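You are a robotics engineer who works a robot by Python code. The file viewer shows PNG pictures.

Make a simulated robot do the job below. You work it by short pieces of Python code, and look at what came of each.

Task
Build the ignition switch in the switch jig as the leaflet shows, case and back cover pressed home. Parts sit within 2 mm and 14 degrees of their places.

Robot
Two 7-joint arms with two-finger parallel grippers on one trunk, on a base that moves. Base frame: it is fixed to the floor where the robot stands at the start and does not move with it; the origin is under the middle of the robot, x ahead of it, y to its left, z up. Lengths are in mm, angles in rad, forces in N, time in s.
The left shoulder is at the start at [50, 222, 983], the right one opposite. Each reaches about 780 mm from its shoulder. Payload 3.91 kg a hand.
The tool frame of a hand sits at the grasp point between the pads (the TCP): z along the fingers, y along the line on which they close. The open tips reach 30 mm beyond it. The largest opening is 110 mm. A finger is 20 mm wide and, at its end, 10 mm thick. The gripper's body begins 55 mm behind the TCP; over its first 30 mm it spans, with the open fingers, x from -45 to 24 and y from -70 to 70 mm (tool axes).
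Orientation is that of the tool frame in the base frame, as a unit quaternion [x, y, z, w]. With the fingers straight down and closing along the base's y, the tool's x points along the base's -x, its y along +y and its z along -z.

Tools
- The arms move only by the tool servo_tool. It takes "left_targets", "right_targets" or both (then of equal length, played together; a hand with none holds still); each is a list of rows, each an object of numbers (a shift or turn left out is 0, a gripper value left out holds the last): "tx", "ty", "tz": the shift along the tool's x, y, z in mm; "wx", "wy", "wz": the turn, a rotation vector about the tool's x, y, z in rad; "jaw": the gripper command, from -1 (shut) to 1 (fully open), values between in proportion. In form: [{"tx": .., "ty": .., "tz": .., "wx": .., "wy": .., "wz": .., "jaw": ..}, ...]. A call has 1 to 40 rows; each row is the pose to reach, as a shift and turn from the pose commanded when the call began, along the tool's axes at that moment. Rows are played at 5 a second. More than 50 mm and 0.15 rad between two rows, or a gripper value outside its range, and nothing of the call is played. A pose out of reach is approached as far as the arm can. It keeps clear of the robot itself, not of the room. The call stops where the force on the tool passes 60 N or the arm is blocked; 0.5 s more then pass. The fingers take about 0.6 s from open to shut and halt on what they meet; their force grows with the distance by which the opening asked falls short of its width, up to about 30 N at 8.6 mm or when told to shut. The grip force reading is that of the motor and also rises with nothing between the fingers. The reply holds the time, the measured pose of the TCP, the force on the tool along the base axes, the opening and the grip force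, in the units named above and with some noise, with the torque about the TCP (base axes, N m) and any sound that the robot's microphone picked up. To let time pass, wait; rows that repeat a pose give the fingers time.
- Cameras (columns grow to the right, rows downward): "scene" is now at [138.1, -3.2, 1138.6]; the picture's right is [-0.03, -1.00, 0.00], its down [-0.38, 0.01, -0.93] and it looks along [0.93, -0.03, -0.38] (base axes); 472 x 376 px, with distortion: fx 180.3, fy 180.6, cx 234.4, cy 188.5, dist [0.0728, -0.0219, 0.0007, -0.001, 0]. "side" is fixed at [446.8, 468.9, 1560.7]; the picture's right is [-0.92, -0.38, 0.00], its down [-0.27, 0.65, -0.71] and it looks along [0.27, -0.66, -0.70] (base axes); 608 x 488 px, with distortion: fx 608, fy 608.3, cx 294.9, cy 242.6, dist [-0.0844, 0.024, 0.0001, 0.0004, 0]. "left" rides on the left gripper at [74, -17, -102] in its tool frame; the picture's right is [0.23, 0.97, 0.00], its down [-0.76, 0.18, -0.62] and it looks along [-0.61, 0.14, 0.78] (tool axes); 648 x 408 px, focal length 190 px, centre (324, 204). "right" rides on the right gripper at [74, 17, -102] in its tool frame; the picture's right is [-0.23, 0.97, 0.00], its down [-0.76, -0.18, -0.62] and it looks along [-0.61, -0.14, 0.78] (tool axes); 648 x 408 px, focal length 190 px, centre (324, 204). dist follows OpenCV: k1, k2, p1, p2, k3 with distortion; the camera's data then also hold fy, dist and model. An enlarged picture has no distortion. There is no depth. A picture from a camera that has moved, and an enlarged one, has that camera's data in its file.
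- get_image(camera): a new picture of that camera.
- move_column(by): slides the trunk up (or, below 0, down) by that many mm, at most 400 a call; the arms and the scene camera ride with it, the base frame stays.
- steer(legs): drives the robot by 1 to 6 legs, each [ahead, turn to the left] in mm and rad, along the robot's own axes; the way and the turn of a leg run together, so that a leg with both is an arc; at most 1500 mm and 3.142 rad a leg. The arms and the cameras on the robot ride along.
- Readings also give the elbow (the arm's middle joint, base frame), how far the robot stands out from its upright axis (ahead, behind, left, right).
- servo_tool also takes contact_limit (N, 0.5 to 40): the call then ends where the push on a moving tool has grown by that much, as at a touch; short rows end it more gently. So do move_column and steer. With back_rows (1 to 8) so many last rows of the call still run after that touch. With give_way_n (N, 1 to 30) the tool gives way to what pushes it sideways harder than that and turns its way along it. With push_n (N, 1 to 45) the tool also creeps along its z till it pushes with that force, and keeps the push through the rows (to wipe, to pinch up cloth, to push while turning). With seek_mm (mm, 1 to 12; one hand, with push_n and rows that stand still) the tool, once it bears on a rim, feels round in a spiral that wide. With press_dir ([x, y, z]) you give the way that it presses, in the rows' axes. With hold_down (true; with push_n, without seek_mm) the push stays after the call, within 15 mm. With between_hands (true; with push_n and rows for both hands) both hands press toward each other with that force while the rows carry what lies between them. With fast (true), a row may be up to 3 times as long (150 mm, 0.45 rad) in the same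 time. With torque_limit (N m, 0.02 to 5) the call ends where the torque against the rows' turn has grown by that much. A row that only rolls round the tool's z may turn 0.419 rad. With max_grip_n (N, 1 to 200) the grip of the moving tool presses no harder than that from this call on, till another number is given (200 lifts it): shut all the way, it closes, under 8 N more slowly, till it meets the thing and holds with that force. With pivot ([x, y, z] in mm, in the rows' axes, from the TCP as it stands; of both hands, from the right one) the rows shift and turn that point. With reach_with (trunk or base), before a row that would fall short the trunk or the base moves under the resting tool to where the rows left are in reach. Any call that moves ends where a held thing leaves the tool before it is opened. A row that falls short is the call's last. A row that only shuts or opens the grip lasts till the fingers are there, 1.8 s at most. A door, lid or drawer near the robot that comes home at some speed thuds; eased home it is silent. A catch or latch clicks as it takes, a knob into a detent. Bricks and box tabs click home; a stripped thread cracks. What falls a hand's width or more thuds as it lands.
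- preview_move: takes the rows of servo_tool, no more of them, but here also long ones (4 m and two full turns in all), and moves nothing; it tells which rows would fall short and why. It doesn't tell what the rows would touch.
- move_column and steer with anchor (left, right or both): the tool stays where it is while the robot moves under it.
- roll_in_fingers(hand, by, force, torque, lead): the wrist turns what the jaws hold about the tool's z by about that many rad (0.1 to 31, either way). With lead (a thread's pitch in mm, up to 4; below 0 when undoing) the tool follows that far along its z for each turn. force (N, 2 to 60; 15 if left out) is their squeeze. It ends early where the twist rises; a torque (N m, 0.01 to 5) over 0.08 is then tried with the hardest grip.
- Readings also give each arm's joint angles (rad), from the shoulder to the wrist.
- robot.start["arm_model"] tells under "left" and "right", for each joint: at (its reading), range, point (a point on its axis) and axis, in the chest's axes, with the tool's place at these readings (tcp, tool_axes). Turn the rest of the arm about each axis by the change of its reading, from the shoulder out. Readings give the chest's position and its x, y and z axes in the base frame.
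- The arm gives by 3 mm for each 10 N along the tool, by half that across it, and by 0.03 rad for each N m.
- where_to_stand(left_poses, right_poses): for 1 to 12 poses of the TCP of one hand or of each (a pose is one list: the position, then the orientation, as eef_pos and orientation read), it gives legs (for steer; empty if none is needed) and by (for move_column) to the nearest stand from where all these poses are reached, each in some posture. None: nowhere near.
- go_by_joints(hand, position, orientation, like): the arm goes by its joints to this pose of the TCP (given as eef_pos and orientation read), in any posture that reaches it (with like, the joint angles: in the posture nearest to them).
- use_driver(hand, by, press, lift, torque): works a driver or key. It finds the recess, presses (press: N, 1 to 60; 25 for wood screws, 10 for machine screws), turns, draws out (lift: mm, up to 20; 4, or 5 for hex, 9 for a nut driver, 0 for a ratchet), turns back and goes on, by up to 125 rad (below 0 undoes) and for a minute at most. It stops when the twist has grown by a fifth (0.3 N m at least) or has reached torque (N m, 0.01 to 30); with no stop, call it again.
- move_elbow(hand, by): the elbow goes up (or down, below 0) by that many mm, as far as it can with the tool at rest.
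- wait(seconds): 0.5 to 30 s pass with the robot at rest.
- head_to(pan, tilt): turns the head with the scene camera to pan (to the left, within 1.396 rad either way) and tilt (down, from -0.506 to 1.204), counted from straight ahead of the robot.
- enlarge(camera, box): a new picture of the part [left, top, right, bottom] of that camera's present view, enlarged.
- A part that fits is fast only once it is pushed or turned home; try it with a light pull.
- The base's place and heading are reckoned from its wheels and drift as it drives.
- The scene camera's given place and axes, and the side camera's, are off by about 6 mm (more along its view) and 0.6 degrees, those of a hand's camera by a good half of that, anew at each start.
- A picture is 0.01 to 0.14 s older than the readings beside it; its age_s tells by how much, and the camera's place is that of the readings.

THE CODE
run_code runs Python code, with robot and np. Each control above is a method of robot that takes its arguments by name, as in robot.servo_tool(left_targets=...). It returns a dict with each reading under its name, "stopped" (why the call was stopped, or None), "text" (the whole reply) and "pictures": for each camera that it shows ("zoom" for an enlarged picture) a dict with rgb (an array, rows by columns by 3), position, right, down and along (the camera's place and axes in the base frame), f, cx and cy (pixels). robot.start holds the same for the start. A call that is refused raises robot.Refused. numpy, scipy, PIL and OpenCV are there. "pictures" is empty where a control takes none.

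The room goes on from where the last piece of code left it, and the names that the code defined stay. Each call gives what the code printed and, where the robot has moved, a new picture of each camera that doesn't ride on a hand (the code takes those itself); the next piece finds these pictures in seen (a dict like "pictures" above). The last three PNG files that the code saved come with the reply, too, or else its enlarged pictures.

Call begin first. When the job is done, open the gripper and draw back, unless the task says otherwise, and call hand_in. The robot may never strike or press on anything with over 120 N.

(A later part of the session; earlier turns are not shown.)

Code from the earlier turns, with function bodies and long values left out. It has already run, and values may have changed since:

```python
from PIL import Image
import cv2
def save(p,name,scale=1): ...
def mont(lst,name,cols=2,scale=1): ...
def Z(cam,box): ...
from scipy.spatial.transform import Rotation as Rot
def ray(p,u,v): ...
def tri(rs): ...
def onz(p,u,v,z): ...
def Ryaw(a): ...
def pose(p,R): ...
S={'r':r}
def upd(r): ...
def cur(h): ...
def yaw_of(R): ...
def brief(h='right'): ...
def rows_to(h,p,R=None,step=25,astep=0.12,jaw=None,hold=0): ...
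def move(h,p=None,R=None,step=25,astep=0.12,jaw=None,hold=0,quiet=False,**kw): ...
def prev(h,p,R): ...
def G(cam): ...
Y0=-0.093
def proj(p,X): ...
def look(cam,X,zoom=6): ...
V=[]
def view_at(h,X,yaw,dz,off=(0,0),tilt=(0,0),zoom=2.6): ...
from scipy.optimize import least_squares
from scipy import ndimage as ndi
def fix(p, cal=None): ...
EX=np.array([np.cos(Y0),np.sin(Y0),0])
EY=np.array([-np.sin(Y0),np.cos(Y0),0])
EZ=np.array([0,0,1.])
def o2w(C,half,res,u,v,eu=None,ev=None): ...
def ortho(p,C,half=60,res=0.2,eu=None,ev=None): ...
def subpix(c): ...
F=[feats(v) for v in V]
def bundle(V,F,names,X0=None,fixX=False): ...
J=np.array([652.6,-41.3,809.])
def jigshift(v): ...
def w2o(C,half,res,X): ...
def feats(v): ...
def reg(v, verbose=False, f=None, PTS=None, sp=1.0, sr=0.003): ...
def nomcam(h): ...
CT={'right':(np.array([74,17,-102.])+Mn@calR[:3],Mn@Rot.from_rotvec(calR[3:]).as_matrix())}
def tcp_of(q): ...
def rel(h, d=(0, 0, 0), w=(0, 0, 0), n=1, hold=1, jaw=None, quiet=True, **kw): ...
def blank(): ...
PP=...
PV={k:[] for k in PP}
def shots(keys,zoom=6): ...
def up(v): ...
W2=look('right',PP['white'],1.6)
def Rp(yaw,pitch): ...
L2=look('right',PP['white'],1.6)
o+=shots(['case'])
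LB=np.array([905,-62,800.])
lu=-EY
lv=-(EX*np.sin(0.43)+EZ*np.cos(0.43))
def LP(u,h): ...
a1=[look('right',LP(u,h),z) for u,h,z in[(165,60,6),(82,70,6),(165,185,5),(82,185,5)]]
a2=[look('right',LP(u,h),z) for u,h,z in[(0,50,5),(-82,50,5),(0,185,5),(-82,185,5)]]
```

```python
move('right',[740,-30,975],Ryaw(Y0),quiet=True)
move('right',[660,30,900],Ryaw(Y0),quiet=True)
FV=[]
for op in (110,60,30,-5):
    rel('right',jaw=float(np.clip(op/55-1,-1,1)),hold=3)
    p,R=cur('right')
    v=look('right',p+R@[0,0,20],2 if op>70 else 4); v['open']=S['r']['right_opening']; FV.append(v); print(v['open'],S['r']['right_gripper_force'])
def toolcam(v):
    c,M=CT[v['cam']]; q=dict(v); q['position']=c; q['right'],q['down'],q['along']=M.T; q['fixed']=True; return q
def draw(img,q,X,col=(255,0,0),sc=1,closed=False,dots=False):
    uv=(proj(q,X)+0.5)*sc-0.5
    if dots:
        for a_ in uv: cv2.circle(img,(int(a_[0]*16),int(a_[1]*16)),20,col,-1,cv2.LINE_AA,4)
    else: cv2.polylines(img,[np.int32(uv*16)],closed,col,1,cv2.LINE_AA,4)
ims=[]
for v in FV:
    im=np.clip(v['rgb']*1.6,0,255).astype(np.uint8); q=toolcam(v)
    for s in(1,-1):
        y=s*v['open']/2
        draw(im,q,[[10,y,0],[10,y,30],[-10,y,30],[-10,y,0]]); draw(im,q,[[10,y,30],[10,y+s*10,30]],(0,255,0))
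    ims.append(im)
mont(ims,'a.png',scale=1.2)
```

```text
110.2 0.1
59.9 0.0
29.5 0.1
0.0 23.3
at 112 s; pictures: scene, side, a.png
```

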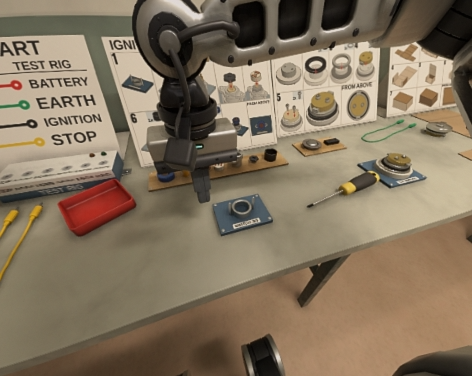

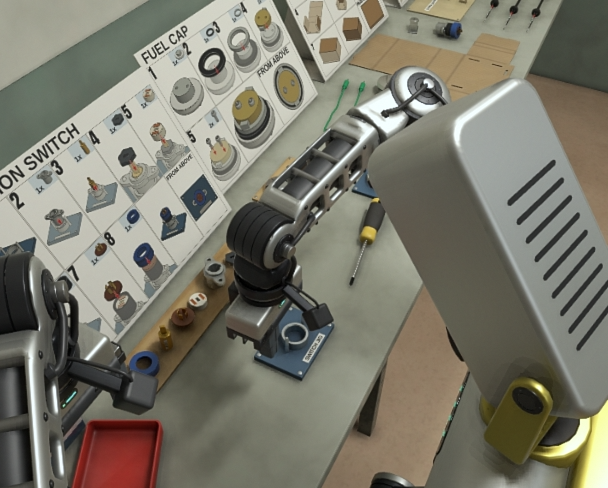

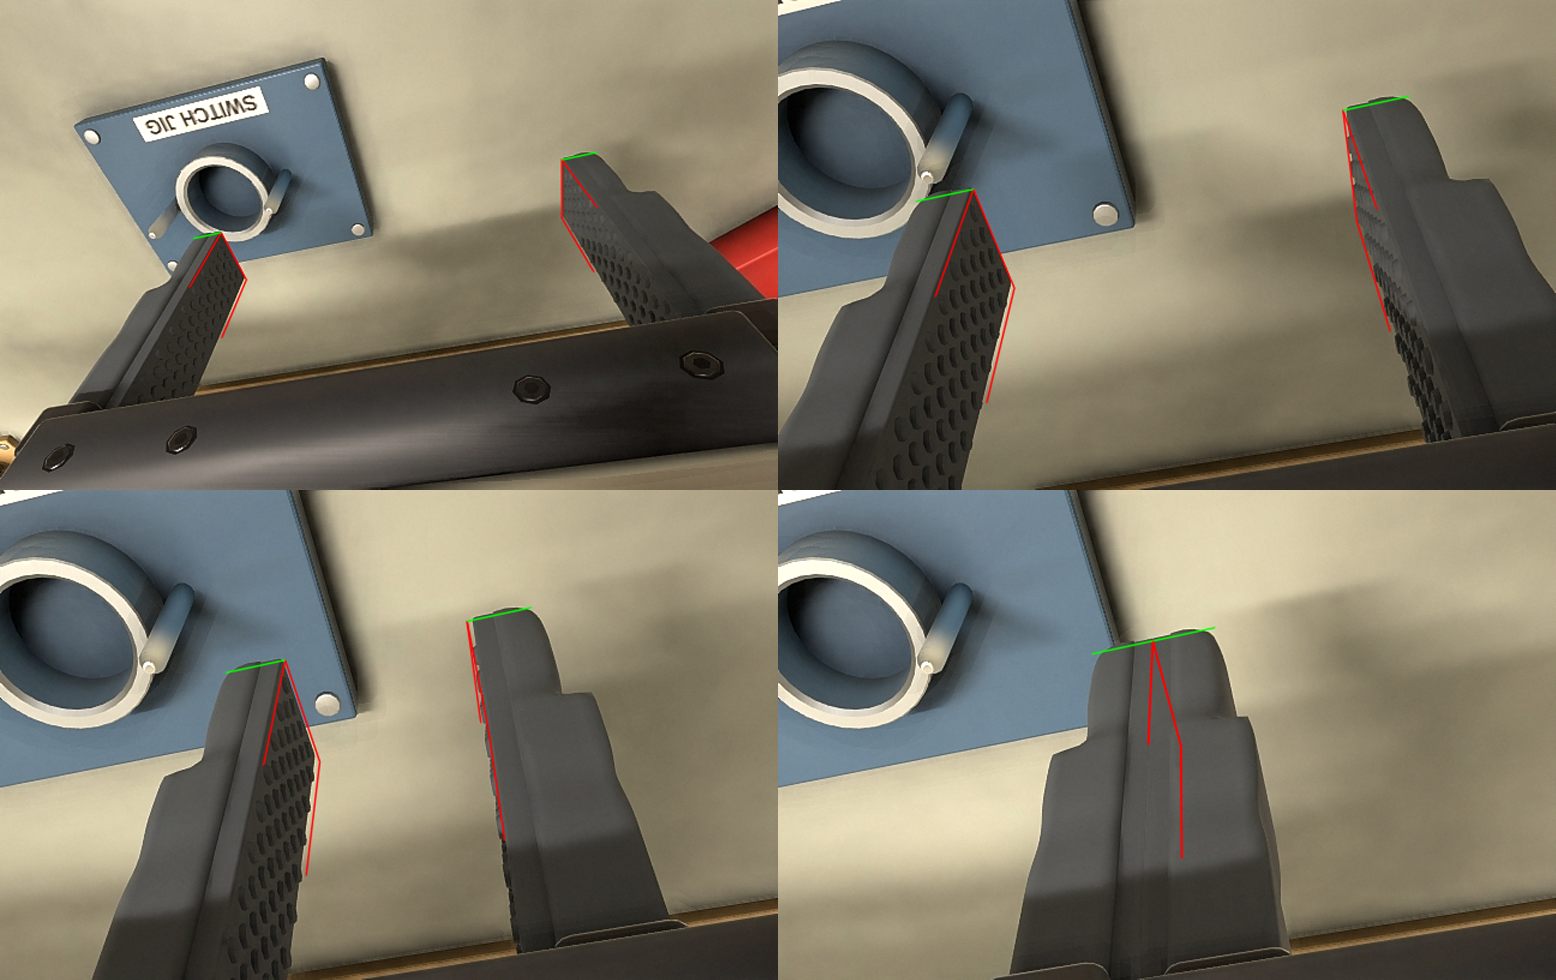

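```python
move('right',[660,55,845],Ryaw(Y0),quiet=True,hold=1)
def where(h='right',zoom=1.8,verbose=False):
    q=reg(look(h,J,zoom),verbose); p,R=tcp_of(q); print('vis tcp',p,'tilt',R[:2,2]*1000,'yaw %.4f'%yaw_of(R),'n',q['nf'],'| read',cur(h)[0]); return q
q=where()
r=rel('right',(0,0,-22),n=22,hold=0,contact_limit=3,quiet=False)
q=where(verbose=True); print(r['text'])
upd(robot.wait(seconds=0.5));brief()
rel('right',(0,0,40),quiet=False)
blank()
```

```text
vis tcp [659.589  54.091 846.96 ] tilt [ 7.079 -1.965] yaw -0.0928 n 5 | read [658.9  54.8 843.3]
right t 117.3 pos [658.4  54.9 829.8] yaw -0.094 z [ 0.008 -0.    -1.   ] F [0.6, -0.3, 0.0] M [0.0, -0.02, -0.02] open 0.0 grip 23.1 stop stopped in row 18 (right hand): the force on the tool changed by as much as was asked; the commanded pose now lies on the row's line, as far along as the tool got
    ["right joints allow a turn about the tool's z of: [5.236, -1.396]", "stopped in row 18 (right hand): the force on the tool changed by as much as was asked; the commanded pose now lies on the row's line, as far along as the tool got"]
reg n 5 d [ 0.292 -0.067  1.09 ] [-1.762 -2.877 -0.658] rms px 0.32
vis tcp [659.687  55.068 830.562] tilt [10.068 -1.814] yaw -0.0942 n 5 | read [658.4  54.9 829.8]
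time: 117.3
left_eef_pos: [720.7, 303.5, 1058.9]
left_orientation: [0.045, 0.999, -0.002, 0.003]
left_wrist_force: [0.1, 0.5, -0.5]
left_moment: [0.01, 0.01, -0.03]
left_opening: 110.0
left_gripper_force: 0.0
left_joint angles: [2.403, 0.78, -1.829, 1.587, -0.976, 1.892, -2.313]
left_elbow: [547.1, 506.0, 1145.4]
right_eef_pos: [658.4, 54.9, 829.8]
right_orientation: [0.047, 0.999, 0.0, 0.004]
right_wrist_force: [0.6, -0.3, 0.0]
right_moment: [0.0, -0.02, -0.02]
right_opening: 0.0
right_gripper_force: 23.1
right_joint angles: [1.995, 0.319, -1.887, 1.915, -1.244, 1.285, -1.655]
right_elbow: [592.6, -213.0, 1095.8]
right joints allow a turn about the tool's z of: [5.236, -1.396]
trunk travel left (down, up): [-224.0, 258.0]
robot x, y, heading: [300.7, 110.4, -0.091]
stands out: [448.0, 293.0, 487.0, 358.0]
chest position: [302.0, 109.8, 983.4]
chest axes: [[0.9958, -0.0912, 0.0], [0.0912, 0.9958, 0.0], [0.0, 0.0, 1.0]]
head pan, tilt: [-0.3, 0.75]
stopped in row 18 (right hand): the force on the tool changed by as much as was asked; the commanded pose now lies on the row's line, as far along as the tool got
right t 117.8 pos [658.5  54.9 829.8] yaw -0.094 z [ 0.008 -0.    -1.   ] F [-0.5, 0.4, 0.5] M [-0.01, -0.01, 0.03] open 0.0 grip 23.8 stop None
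right t 118.5 pos [658.2  53.3 870.7] yaw -0.094 z [ 0.01   0.002 -1.   ] F [-0.1, 0.2, -0.4] M [-0.02, 0.0, 0.0] open 0.0 grip 23.3 stop None
    ["right joints allow a turn about the tool's z of: [4.712, -1.396]"]
at 119 s; pictures: scene, side, none.png
```

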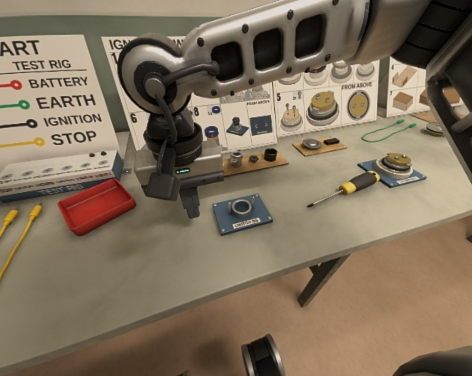

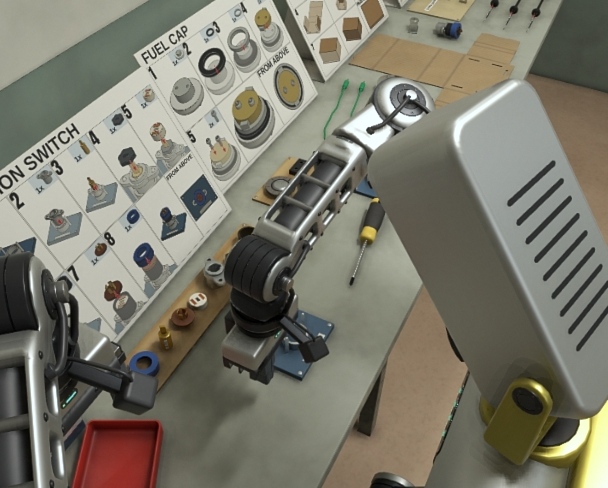

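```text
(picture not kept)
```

```python
def un(pts,k):
    return [(647-(x-648*(k%2)),407-(y-408*(k//2))) for x,y in pts]
def circ(c,r,z,a=None):
    a=np.linspace(0,2*np.pi,73) if a is None else a
    return np.stack([c[0]+r*np.cos(a),c[1]+r*np.sin(a),np.full(len(a),float(z))],1)
cen={'hous':((327,192),0,(326,147),0),'star':((992,206),1,(989,203),1),'case':((349,601),2,(335,566),2),'brown':((974,611),3,(329,622),2),'white':((336,207),0,(981,601),3),'blue':((984,222),1,(335,230),0),'cyl':((347,572),2,(962,76),1)}
for k,(a_,ka,b_,kb) in cen.items():
    X,e=tri([ray(fix(PV[k][0]),*un([a_],ka)[0]),ray(fix(PV[k][1]),*un([b_],kb)[0])]); print(k,X,e); PP[k]=X
mont([ortho(PV[k][0],PP[k],32,0.16) for k in cen],'a.png',cols=4)
```

```text
hous [ 816.777 -101.387  840.95 ] [0.1, 0.1]
star [ 812.52  -152.986  818.604] [0.1, 0.1]
case [ 806.458 -203.775  829.585] [0.08, 0.08]
brown [825.609  -9.978 818.616] [0.11, 0.11]
white [822.522 -49.475 817.86 ] [0.13, 0.13]
blue [833.191  87.286 820.988] [0.22, 0.22]
cyl [824.89   40.875 854.556] [0.24, 0.24]
at 119 s; pictures: a.png
```

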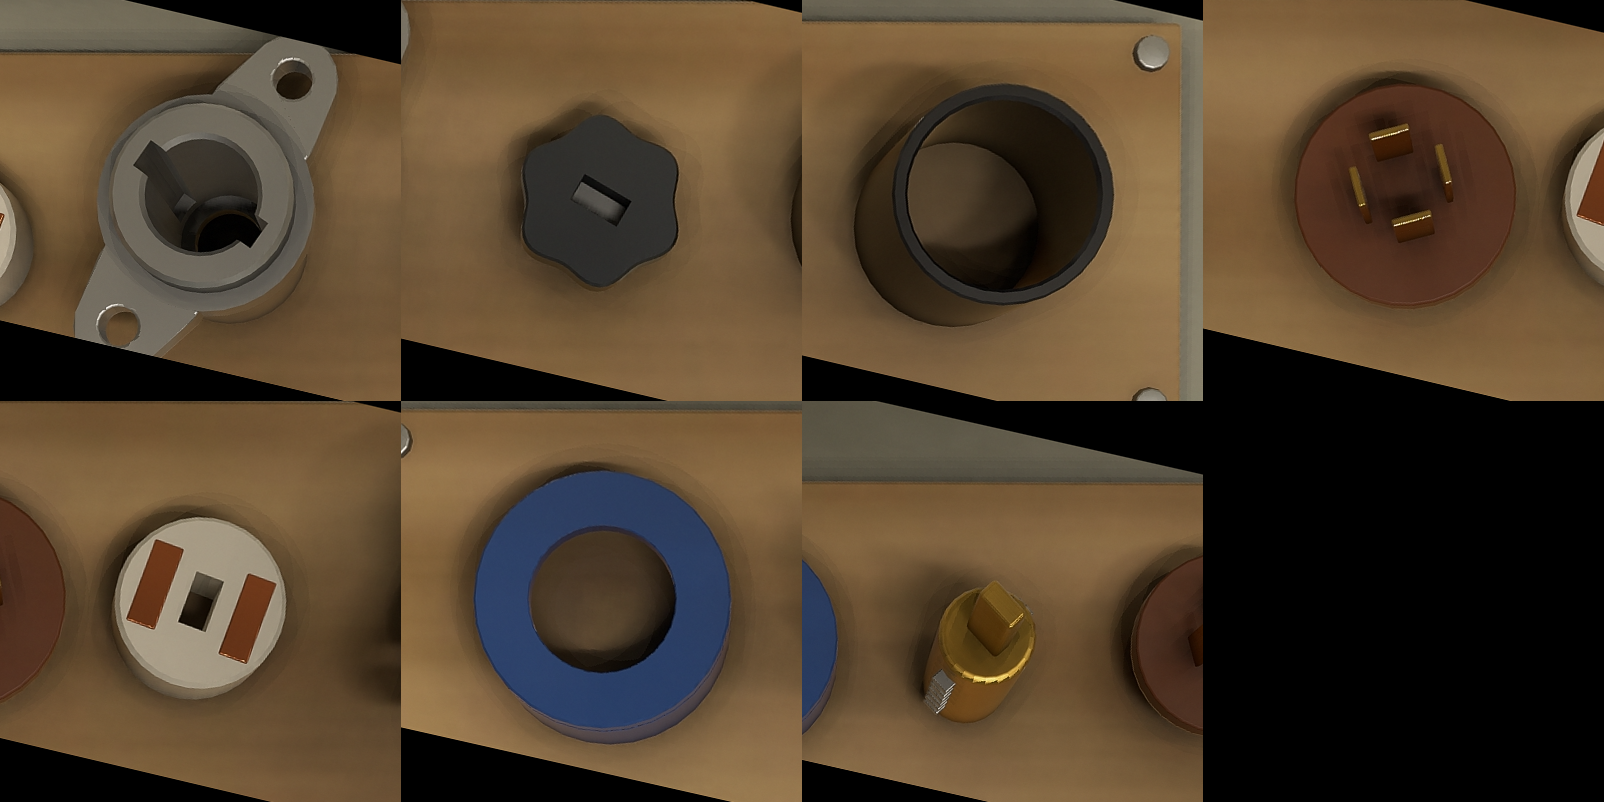

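```python
def zcyl(v,uv,c,r):
    o,d=ray(fix(v),*uv); a=d[:2]@d[:2]; f=o[:2]-np.array(c[:2]); b=f@d[:2]; D=b*b-a*(f@f-r*r)
    t=(-b-np.sqrt(max(D,0)))/a; return round(float(o[2]+t*d[2]),1)
T={'hous':(0,[('boss top',14,(340,181)),('boss edge',14.7,(340,186)),('flange top',17.6,(360,211)),('flange bot',17.6,(365,238)),('body bot',14.8,(362,381))]),
'star':(1,[('top',12.4,(1003,242)),('bot',12.4,(1008,274)),('ped bot',9,(1008,317))]),
'case':(2,[('top',17.6,(345,622)),('bot',17.6,(372,785))]),
'brown':(2,[('top',17.6,(340,683)),('bot',17.6,(345,711)),('ped',9,(350,739))]),
'white':(3,[('top',13,(990,648)),('top edge',13.7,(990,655)),('bot',13.7,(998,728))]),
'blue':(0,[('top',20,(360,305)),('groove',20.4,(360,322)),('bot',20.4,(420,392))]),
'cyl':(1,[('top',8.2,(986,210)),('bot',8.2,(1025,412))])}
for k,(i,l) in T.items(): print(k,PP[k],[(n,zcyl(PV[k][1],un([uv],i)[0],PP[k],r_)) for n,r_,uv in l])
# vertical sections through each axis, facing the camera
def side(v,C,half=30,res=0.12):
    q=fix(v); d=np.array(C,float)-q['position']; d[2]=0; d/=np.linalg.norm(d)
    return ortho(v,C,half,res,np.cross(d,EZ),-EZ)
ims=[]
for k in T:
    im=np.clip(side(PV[k][1],[*PP[k][:2],830],30,0.15)*1.4,0,255).astype(np.uint8)
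    for z in range(800,861,5):
        y=int(round((860-z)/0.15)); cv2.line(im,(195,y),(205,y),(0,255,0),1); cv2.putText(im,str(z),(2,y),0,0.35,(0,255,0))
    ims.append(im)
mont(ims,'a.png',cols=4)
```

```text
hous [ 816.777 -101.387  840.95 ] [('boss top', 840.4), ('boss edge', 839.9), ('flange top', 836.2), ('flange bot', 831.6), ('body bot', 807.2)]
star [ 812.52  -152.986  818.604] [('top', 818.9), ('bot', 814.1), ('ped bot', 805.7)]
case [ 806.458 -203.775  829.585] [('top', 830.2), ('bot', 807.7)]
brown [825.609  -9.978 818.616] [('top', 819.4), ('bot', 815.6), ('ped', 806.4)]
white [822.522 -49.475 817.86 ] [('top', 817.7), ('top edge', 817.2), ('bot', 806.6)]
blue [833.191  87.286 820.988] [('top', 820.6), ('groove', 818.7), ('bot', 806.4)]
cyl [824.89   40.875 854.556] [('top', 837.8), ('bot', 808.2)]
at 119 s; pictures: a.png
```

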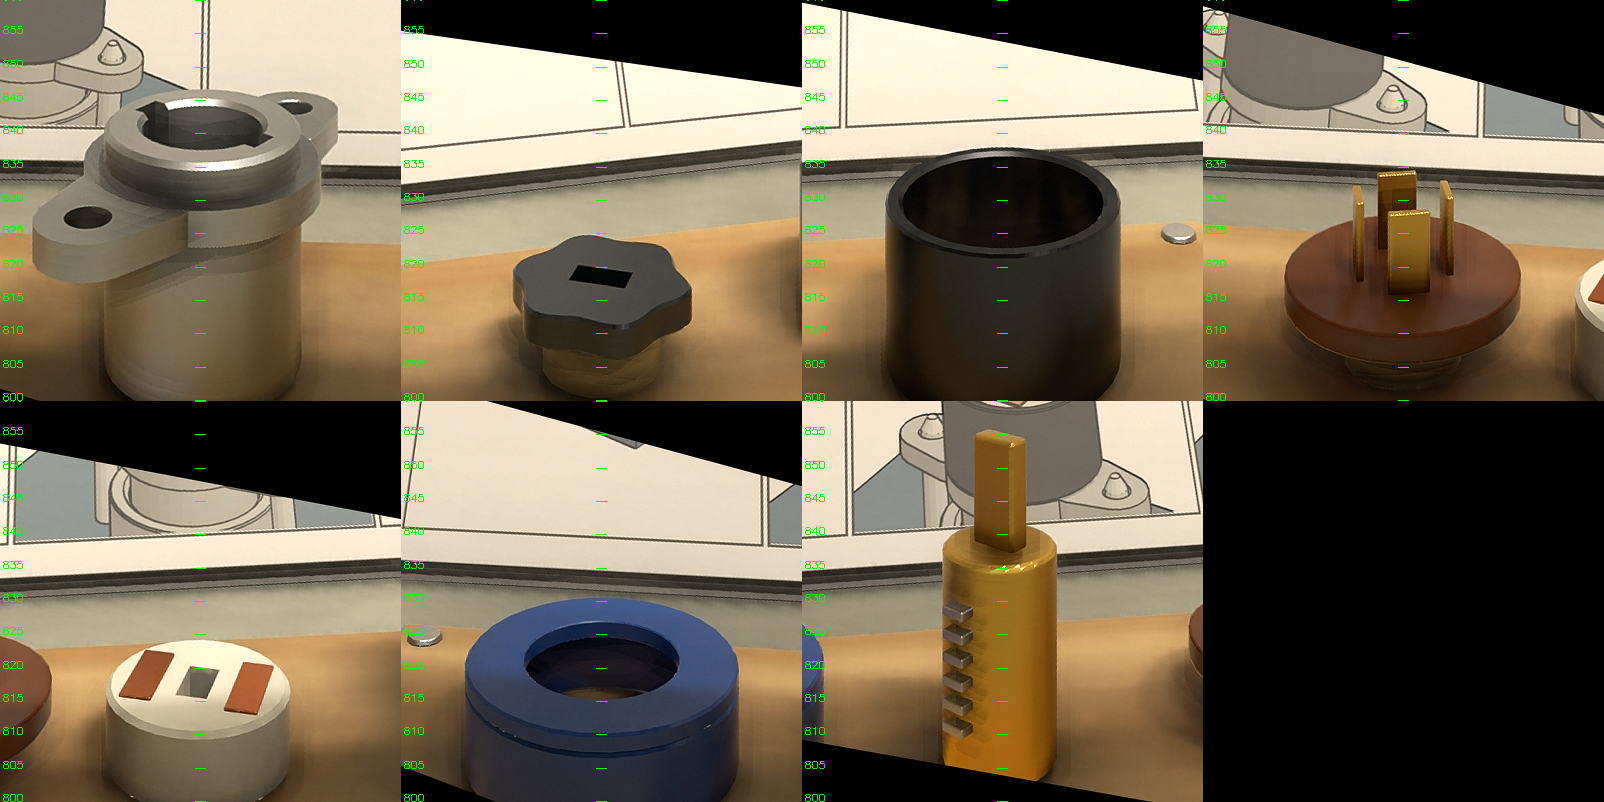

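```python
def sample(v,X):
    uv=proj(fix(v),X.reshape(-1,3)); im=v['rgb'].astype(np.float32)
    ok=(uv[:,0]>1)&(uv[:,0]<im.shape[1]-2)&(uv[:,1]>1)&(uv[:,1]<im.shape[0]-2)
    out=np.stack([ndi.map_coordinates(ndi.gaussian_filter(im[...,c],0.7),[uv[:,1],uv[:,0]],order=1,mode='nearest') for c in range(3)],1)
    return out.reshape(*X.shape[:-1],3),ok.reshape(X.shape[:-1])
def fitcirc(v,c,r,z,band=2.5,arcs=None,freer=False,sign=0,verbose=True):
    # circle of radius r in the plane z: coarse search on the summed edge strength, then a fine fit
    c=np.array(c[:2],float)
    a=np.radians(np.arange(0,360,3.0))
    if arcs is not None: a=np.concatenate([np.arange(s,e,0.04) for s,e in arcs])
    dr=np.arange(-band-1,band+1.01,0.05); n=np.stack([np.cos(a),np.sin(a)],1)
    X=np.concatenate([c+(r+dr)[None,:,None]*n[:,None,:],np.full((len(a),len(dr),1),float(z))],2)
    I,ok=sample(v,X); g=ndi.gaussian_filter1d(np.log(I+20),2,axis=1,order=1)
    g=np.linalg.norm(g,axis=2) if sign==0 else np.maximum(sign*g.sum(2),0)
    g=g*ok; gs=np.sqrt(g)
    best=None
    for dx in np.arange(-band,band+.01,0.1):
        for dy in np.arange(-band,band+.01,0.1):
            if dx*dx+dy*dy>band*band: continue
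            i=np.round((n@[dx,dy]-dr[0])/0.05).astype(int); s=gs[np.arange(len(a)),i].sum()
            if best is None or s>best[0]: best=(s,dx,dy)
    d=np.array(best[1:]); e=[];nn=[]
    for j in range(len(a)):
        m=np.abs(dr-n[j]@d)<0.45
        if g[j][m].max()>0.002: e.append(dr[m][np.argmax(g[j][m])]);nn.append(n[j])
    e=np.array(e);nn=np.array(nn)
    s=least_squares(lambda x:np.r_[nn@x[:2]+x[2]-e,x[2]*(0.01 if freer else 30)],[*d,0],loss='cauchy',f_scale=0.08)
    C=np.array([*(c+s.x[:2]),z])
    if verbose: print('circle',C,'r %.2f'%(r+s.x[2]),'n',len(e),'/',len(a),'med %.3f'%np.median(np.abs(s.fun[:-1])))
    return C
def odraw(im,C,half,res,X,col=(0,255,0)):
    X=np.atleast_2d(X); uv=np.stack(w2o(C,half,res,X),1); cv2.polylines(im,[np.int32(uv*16)],False,col,1,cv2.LINE_AA,4)
def bright(im,g=1.3): return np.clip(im*g,0,255).astype(np.uint8)
def jw(op): return float(np.clip(op/55-1,-1,1))
def settle(t=0.5): return upd(robot.wait(seconds=t))
def go(p,yaw,h='right',**kw):
    move(h,p,Ryaw(yaw),quiet=True,hold=1,**kw); settle()
    p1,R1=cur(h)
    if np.linalg.norm(p1-p)>1.8 or np.linalg.norm(Rot.from_matrix(R1.T@Ryaw(yaw)).as_rotvec())>0.006:
        move(h,p,Ryaw(yaw),quiet=True,hold=1); settle()
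    brief(h)
move('right',[700,0,930],Ryaw(Y0),quiet=True,jaw=jw(52))
yh=-0.704
go(np.array([816.8,-101.4,885]),yh)
v=look('right',PP['hous'],4)
C=fitcirc(v,PP['hous'],13.9,840.5,freer=True)
e=np.array([np.cos(yh),np.sin(yh),0])
h1=fitcirc(v,C+25*e,3.2,836.2,freer=True);h2=fitcirc(v,C-25*e,3.2,836.2,freer=True)
print((h1+h2)/2,np.linalg.norm(h1-h2),np.arctan2(*(h1-h2)[1::-1]),'tcp',tcp_of(fix(v))[0],yaw_of(tcp_of(fix(v))[1]))
im=bright(ortho(v,[*C[:2],836.2],40,0.12))
for h_ in(h1,h2): odraw(im,C,40,0.12,circ(h_,3.2,836.2))
mont([im,up(v)],'a.png')
```

```text
right t 123.2 pos [ 819.1 -101.5  883.5] yaw -0.707 z [-0.006  0.    -1.   ] F [-0.7, 0.3, -0.5] M [-0.02, -0.03, -0.01] open 52.0 grip 0.2 stop None
circle [ 817.203 -102.258  840.5  ] r 14.04 n 120 / 120 med 0.025
circle [ 835.665 -117.991  836.2  ] r 3.09 n 120 / 120 med 0.033
circle [798.096 -85.907 836.2  ] r 3.43 n 120 / 120 med 0.035
[ 816.88  -101.949  836.2  ] 49.40491277475081 -0.7068002379380238 tcp [ 819.091 -101.889  883.718] -0.7058569299008859
at 123 s; pictures: scene, side, a.png
```

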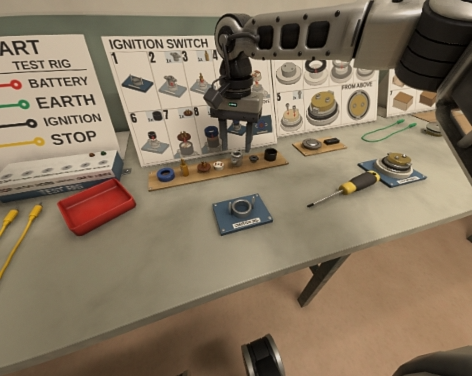

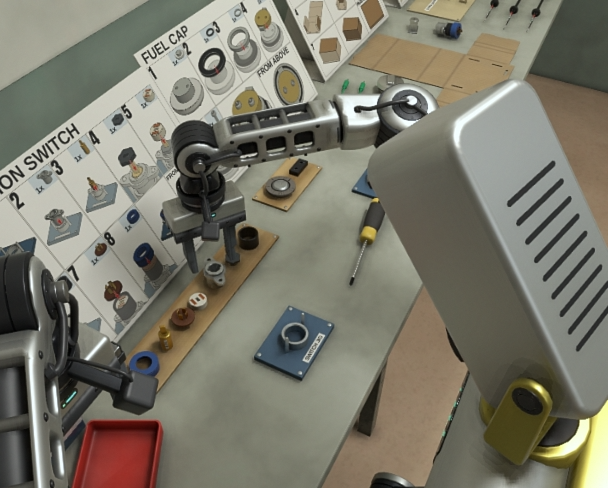

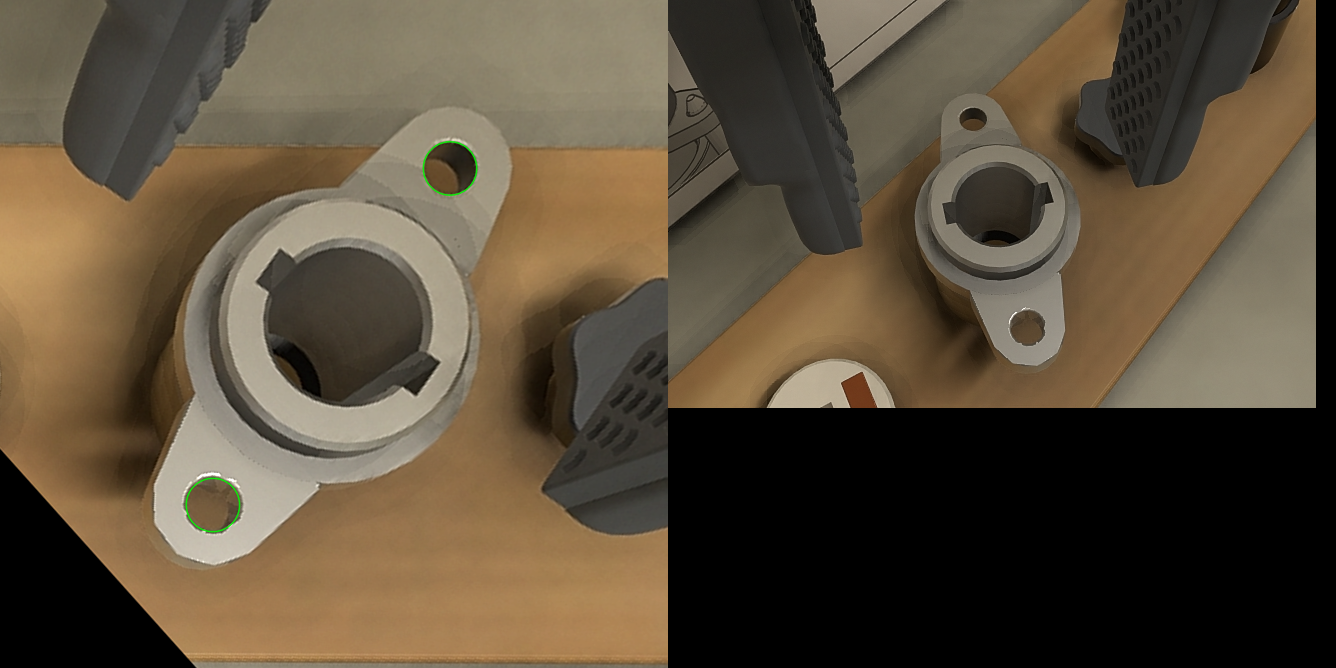

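```python
def tip(v):
    p,R=tcp_of(fix(v)); return p+30*R[:,2],R
def center_on(X,r_,ztop,ztip,arcs=None,band=2.5,zoom=4,it=3,tol=0.6,off=(0,0,0)):
    for i in range(it):
        v=look('right',X,zoom); C=fitcirc(v,X,r_,ztop,band=band,arcs=arcs,freer=True); t,R=tip(v)
        d=np.r_[C[:2]-t[:2],ztip-t[2]]+off; print('  tip',t,'d',d,'tilt',R[:2,2]*1000,'yaw %.3f'%yaw_of(R)); X=C
        if np.abs(d[:2]).max()<tol and abs(d[2])<0.8: break
        if i<it-1:
            rel('right',d,n=max(1,int(abs(d[2])/4)),contact_limit=6 if d[2]<-2 else None) if d[2]<-2 else rel('right',d)
            settle()
    return v,C
v,C=center_on(PP['hous'],14,840.5,845,it=2)
v,C=center_on(C,14,840.5,828.5,it=3)
brief();save(v,'a.png',1.5)
```

```text
circle [ 817.202 -102.257  840.5  ] r 14.04 n 120 / 120 med 0.025
  tip [ 818.856 -101.875  853.719] d [-1.653 -0.382 -8.719] tilt [-7.834  0.495] yaw -0.706
circle [ 818.507 -101.364  840.5  ] r 14.13 n 120 / 120 med 0.035
  tip [ 818.248 -100.458  846.039] d [ 0.259 -0.906 -1.039] tilt [-2.506 -2.515] yaw -0.701
circle [ 818.505 -101.361  840.5  ] r 14.17 n 120 / 120 med 0.026
  tip [ 818.248 -100.458  846.039] d [  0.258  -0.903 -17.539] tilt [-2.506 -2.515] yaw -0.701
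circle [ 817.783 -100.336  840.5  ] r 14.06 n 120 / 120 med 0.029
  tip [ 818.469 -100.817  828.389] d [-0.686  0.48   0.111] tilt [-2.968 -0.4  ] yaw -0.700
circle [ 819.772 -101.3    840.5  ] r 14.20 n 120 / 120 med 0.048
  tip [ 818.959 -100.567  830.19 ] d [ 0.813 -0.733 -1.69 ] tilt [-2.21  -1.483] yaw -0.700
right t 127.8 pos [ 816.4 -101.8  858.4] yaw -0.700 z [-0.005 -0.002 -1.   ] F [-1.0, 0.3, 0.3] M [-0.03, -0.01, 0.0] open 52.0 grip 0.1 stop None
at 128 s; pictures: scene, side, a.png
```

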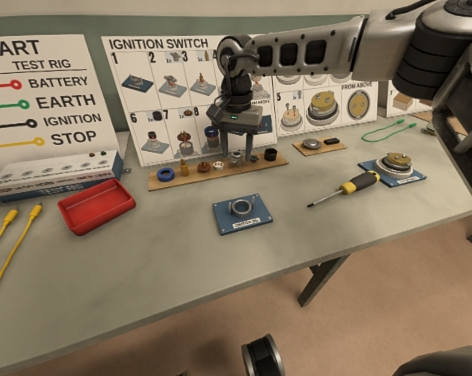

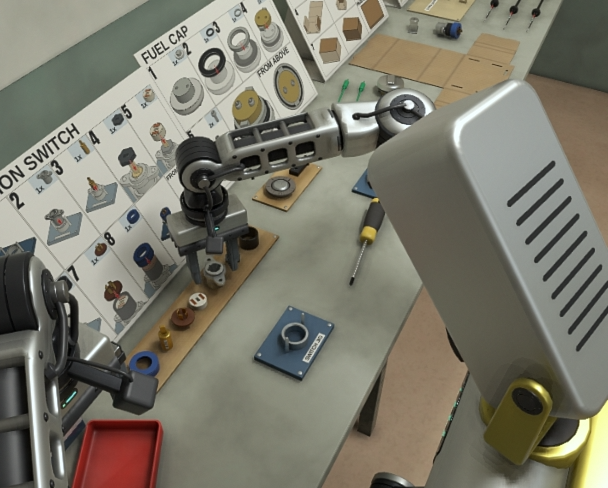

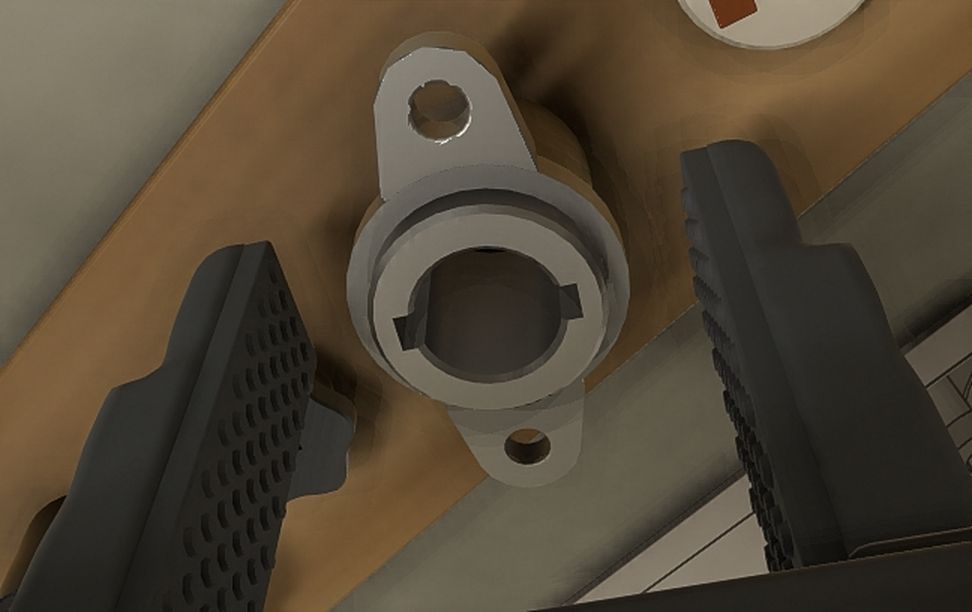

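```python
rel('right',jaw=jw(40),hold=1)
rel('right',jaw=-1,hold=4,quiet=False,max_grip_n=25)
settle(); brief()
rel('right',(0,0,6),n=3,quiet=False)
rel('right',(0,0,44),n=4,quiet=False); settle()
def inhand(zoom=4,at=(0,0,22)):
    p,R=cur('right'); v=look('right',p+R@np.array(at,float),zoom); return v
def flat(v):
    # the camera in a frame that rides with the hand: origin between the tips, z up, axes as at yaw 0
    q=toolcam(v); D=np.diag([-1.,1,-1])
    q['position']=D@(q['position']-[0,0,30])
    for k_ in('right','down','along'): q[k_]=D@q[k_]
    return q
v=inhand(); q=flat(v)
C=fitcirc(q,(0,0),14.05,12,freer=True)
h1=fitcirc(q,C+[25,0,0],3.2,7.7,freer=True);h2=fitcirc(q,C-[25,0,0],3.2,7.7,freer=True)
print((h1+h2)/2,np.linalg.norm(h1-h2),np.arctan2(*(h1-h2)[1::-1]))
save(v,'a.png',1.5)
```

```text
right t 130.2 pos [ 816.4 -101.9  858.4] yaw -0.700 z [-0.005 -0.002 -1.   ] F [-0.2, 0.2, -0.3] M [0.0, 0.01, 0.04] open 28.6 grip 24.6 stop None
    ["right joints allow a turn about the tool's z of: [4.887, -1.222]"]
right t 130.7 pos [ 816.4 -101.9  858.4] yaw -0.700 z [-0.005 -0.002 -1.   ] F [0.5, 0.3, 0.4] M [-0.03, -0.02, -0.03] open 28.6 grip 23.8 stop None
right t 131.8 pos [ 816.4 -101.3  864.1] yaw -0.700 z [-0.005 -0.002 -1.   ] F [-0.7, -0.4, -1.2] M [0.01, -0.03, 0.01] open 28.6 grip 24.4 stop None
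    ["right joints allow a turn about the tool's z of: [4.887, -1.222]"]
right t 133.0 pos [ 817.2 -101.2  909.5] yaw -0.700 z [-0.003 -0.003 -1.   ] F [-0.6, 0.2, -0.9] M [0.0, -0.02, -0.01] open 28.6 grip 24.0 stop None
    ["right joints allow a turn about the tool's z of: [5.061, -1.222]"]
circle [ 0.097  0.077 12.   ] r 14.11 n 120 / 120 med 0.045
circle [24.331  0.031  7.7  ] r 3.13 n 119 / 120 med 0.034
circle [-25.161   0.28    7.7  ] r 3.47 n 120 / 120 med 0.049
[-0.415  0.155  7.7  ] 49.49235079076238 -0.005033511061036904
at 134 s; pictures: scene, side, a.png
```

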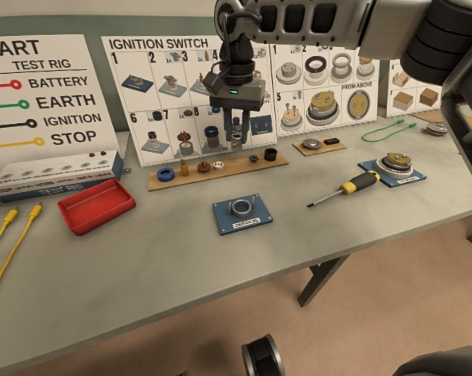

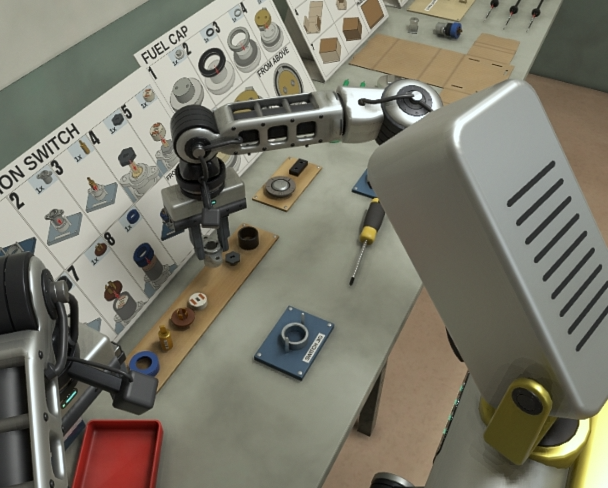

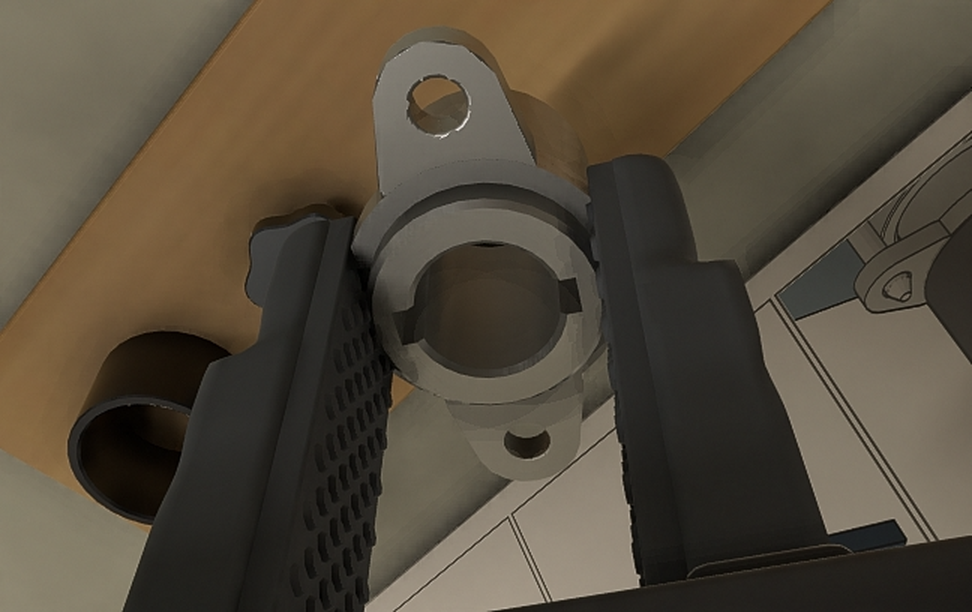

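```python
im=cv2.resize(bright(v['rgb'],1.8),None,fx=2,fy=2,interpolation=cv2.INTER_CUBIC)
for y,col in((14.3,(255,0,0)),(17.6,(0,255,0))):
    for s in(1,-1): draw(im,q,[[-10,s*y,30],[-10,s*y,0],[10,s*y,0],[10,s*y,30]],col,2)
draw(im,q,circ((0,0),17.6,7.7),(0,255,255),2)
Image.fromarray(im).save('a.png')
p,R=cur('right')
mont([look('scene',p+[0,0,-30]),look('side',p+[0,0,-30])],'b.png',scale=1.3)
```

```text
at 134 s; pictures: a.png, b.png
```

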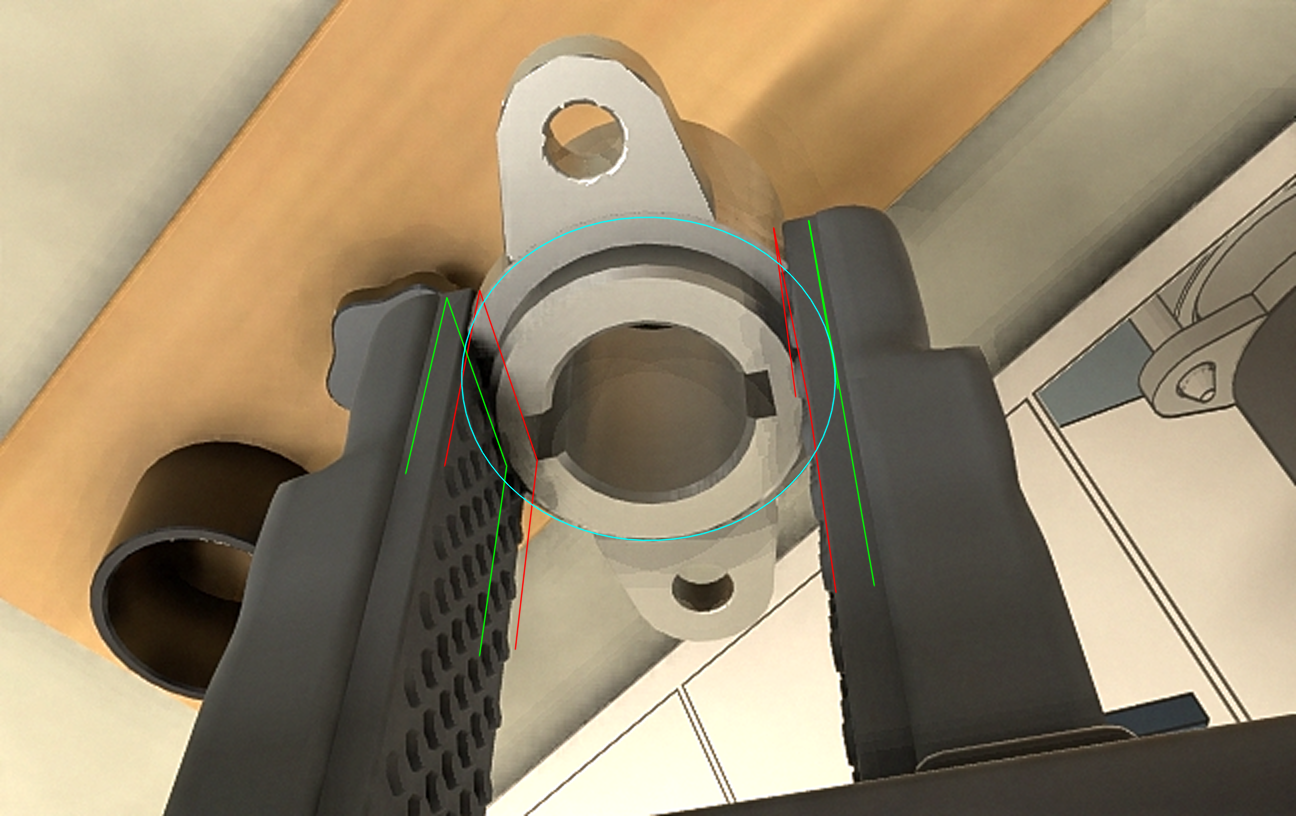

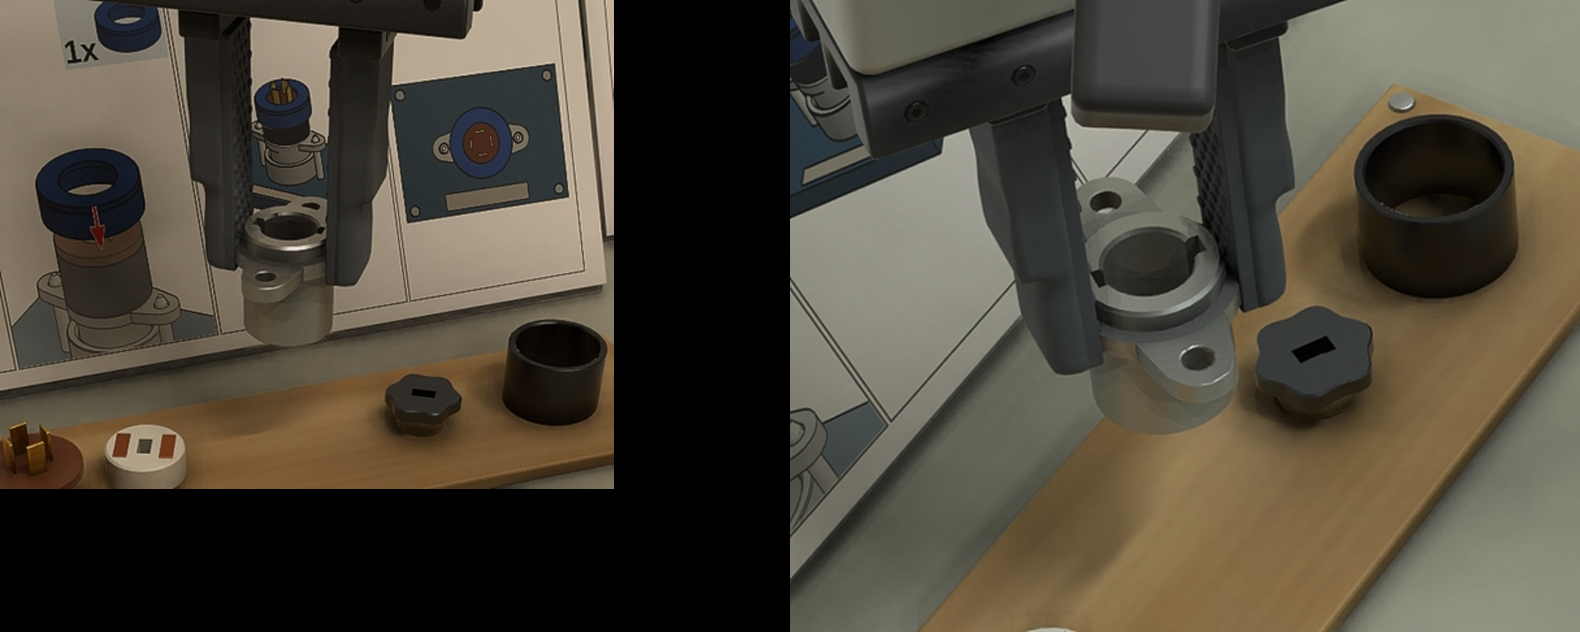

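```python
VQ=[reg(v_) for v_ in V]
for z in (823,825):
    cs=np.array([fitcirc(q_,J,19.0,z,band=2,freer=True,verbose=(i<2)) for i,q_ in enumerate(VQ[:12])]); print(z,cs.mean(0),cs.std(0))
for n in('pL','pR'): print(tri([ray(q_,*f[n]) for q_,f in zip(VQ,F) if n in f]))
mont([ortho(VQ[i],[*J[:2],824],30,0.1) for i in(11,8)],'a.png')
yp=Y0-np.pi/2
prev('right',[652.6,-41.3,900],Ryaw(yp))
go(np.array([652.6,-41.3,905]),yp,step=20,astep=0.08)
q=where(zoom=2,verbose=True); save(q,'b.png',2)
```

```text
circle [653.92  -40.208 823.   ] r 18.95 n 104 / 120 med 0.203
circle [653.369 -40.464 823.   ] r 19.33 n 107 / 120 med 0.112
823 [653.512 -40.764 823.   ] [0.281 0.388 0.   ]
circle [652.724 -40.421 825.   ] r 19.29 n 114 / 120 med 0.087
circle [652.876 -40.289 825.   ] r 19.31 n 115 / 120 med 0.097
825 [653.173 -40.661 825.   ] [0.386 0.324 0.   ]
(array([654.849, -16.365, 842.826]), [0.11, 0.13, 0.34, 0.22, 0.21, 0.49, 0.8, 0.03, 0.16, 0.2, 0.49, 0.55])
(array([650.071, -66.088, 842.789]), [0.07, 0.17, 0.28, 0.39, 0.33, 0.33, 0.18, 0.07, 0.31, 0.12, 0.11, 0.23])
every row is in reach
right t 135.4 pos [741.3 -72.5 906.9] yaw -1.150 z [-0.004  0.    -1.   ] F [-0.7, -0.5, 0.6] M [0.04, 0.0, 0.0] open 0.0 grip 10.9 stop stopped in row 8 (right hand): the held thing left the tool; the commanded pose is now the measured one
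    ["right joints allow a turn about the tool's z of: [4.363, -1.92]", 'stopped in row 8 (right hand): the held thing left the tool; the commanded pose is now the measured one']
right t 137.9 pos [652.  -42.  904.4] yaw -1.666 z [ 0.003 -0.    -1.   ] F [0.0, 0.8, -1.0] M [0.01, 0.01, -0.03] open 0.0 grip 10.7 stop None
reg n 5 d [-1.141  0.699 -0.704] [ 1.757  1.101 -1.944] rms px 0.22
vis tcp [653.075 -42.403 903.987] tilt [ 0.738 -2.841] yaw -1.6675 n 5 | read [652.  -42.  904.4]
at 138 s; pictures: scene, side, a.png, b.png
```

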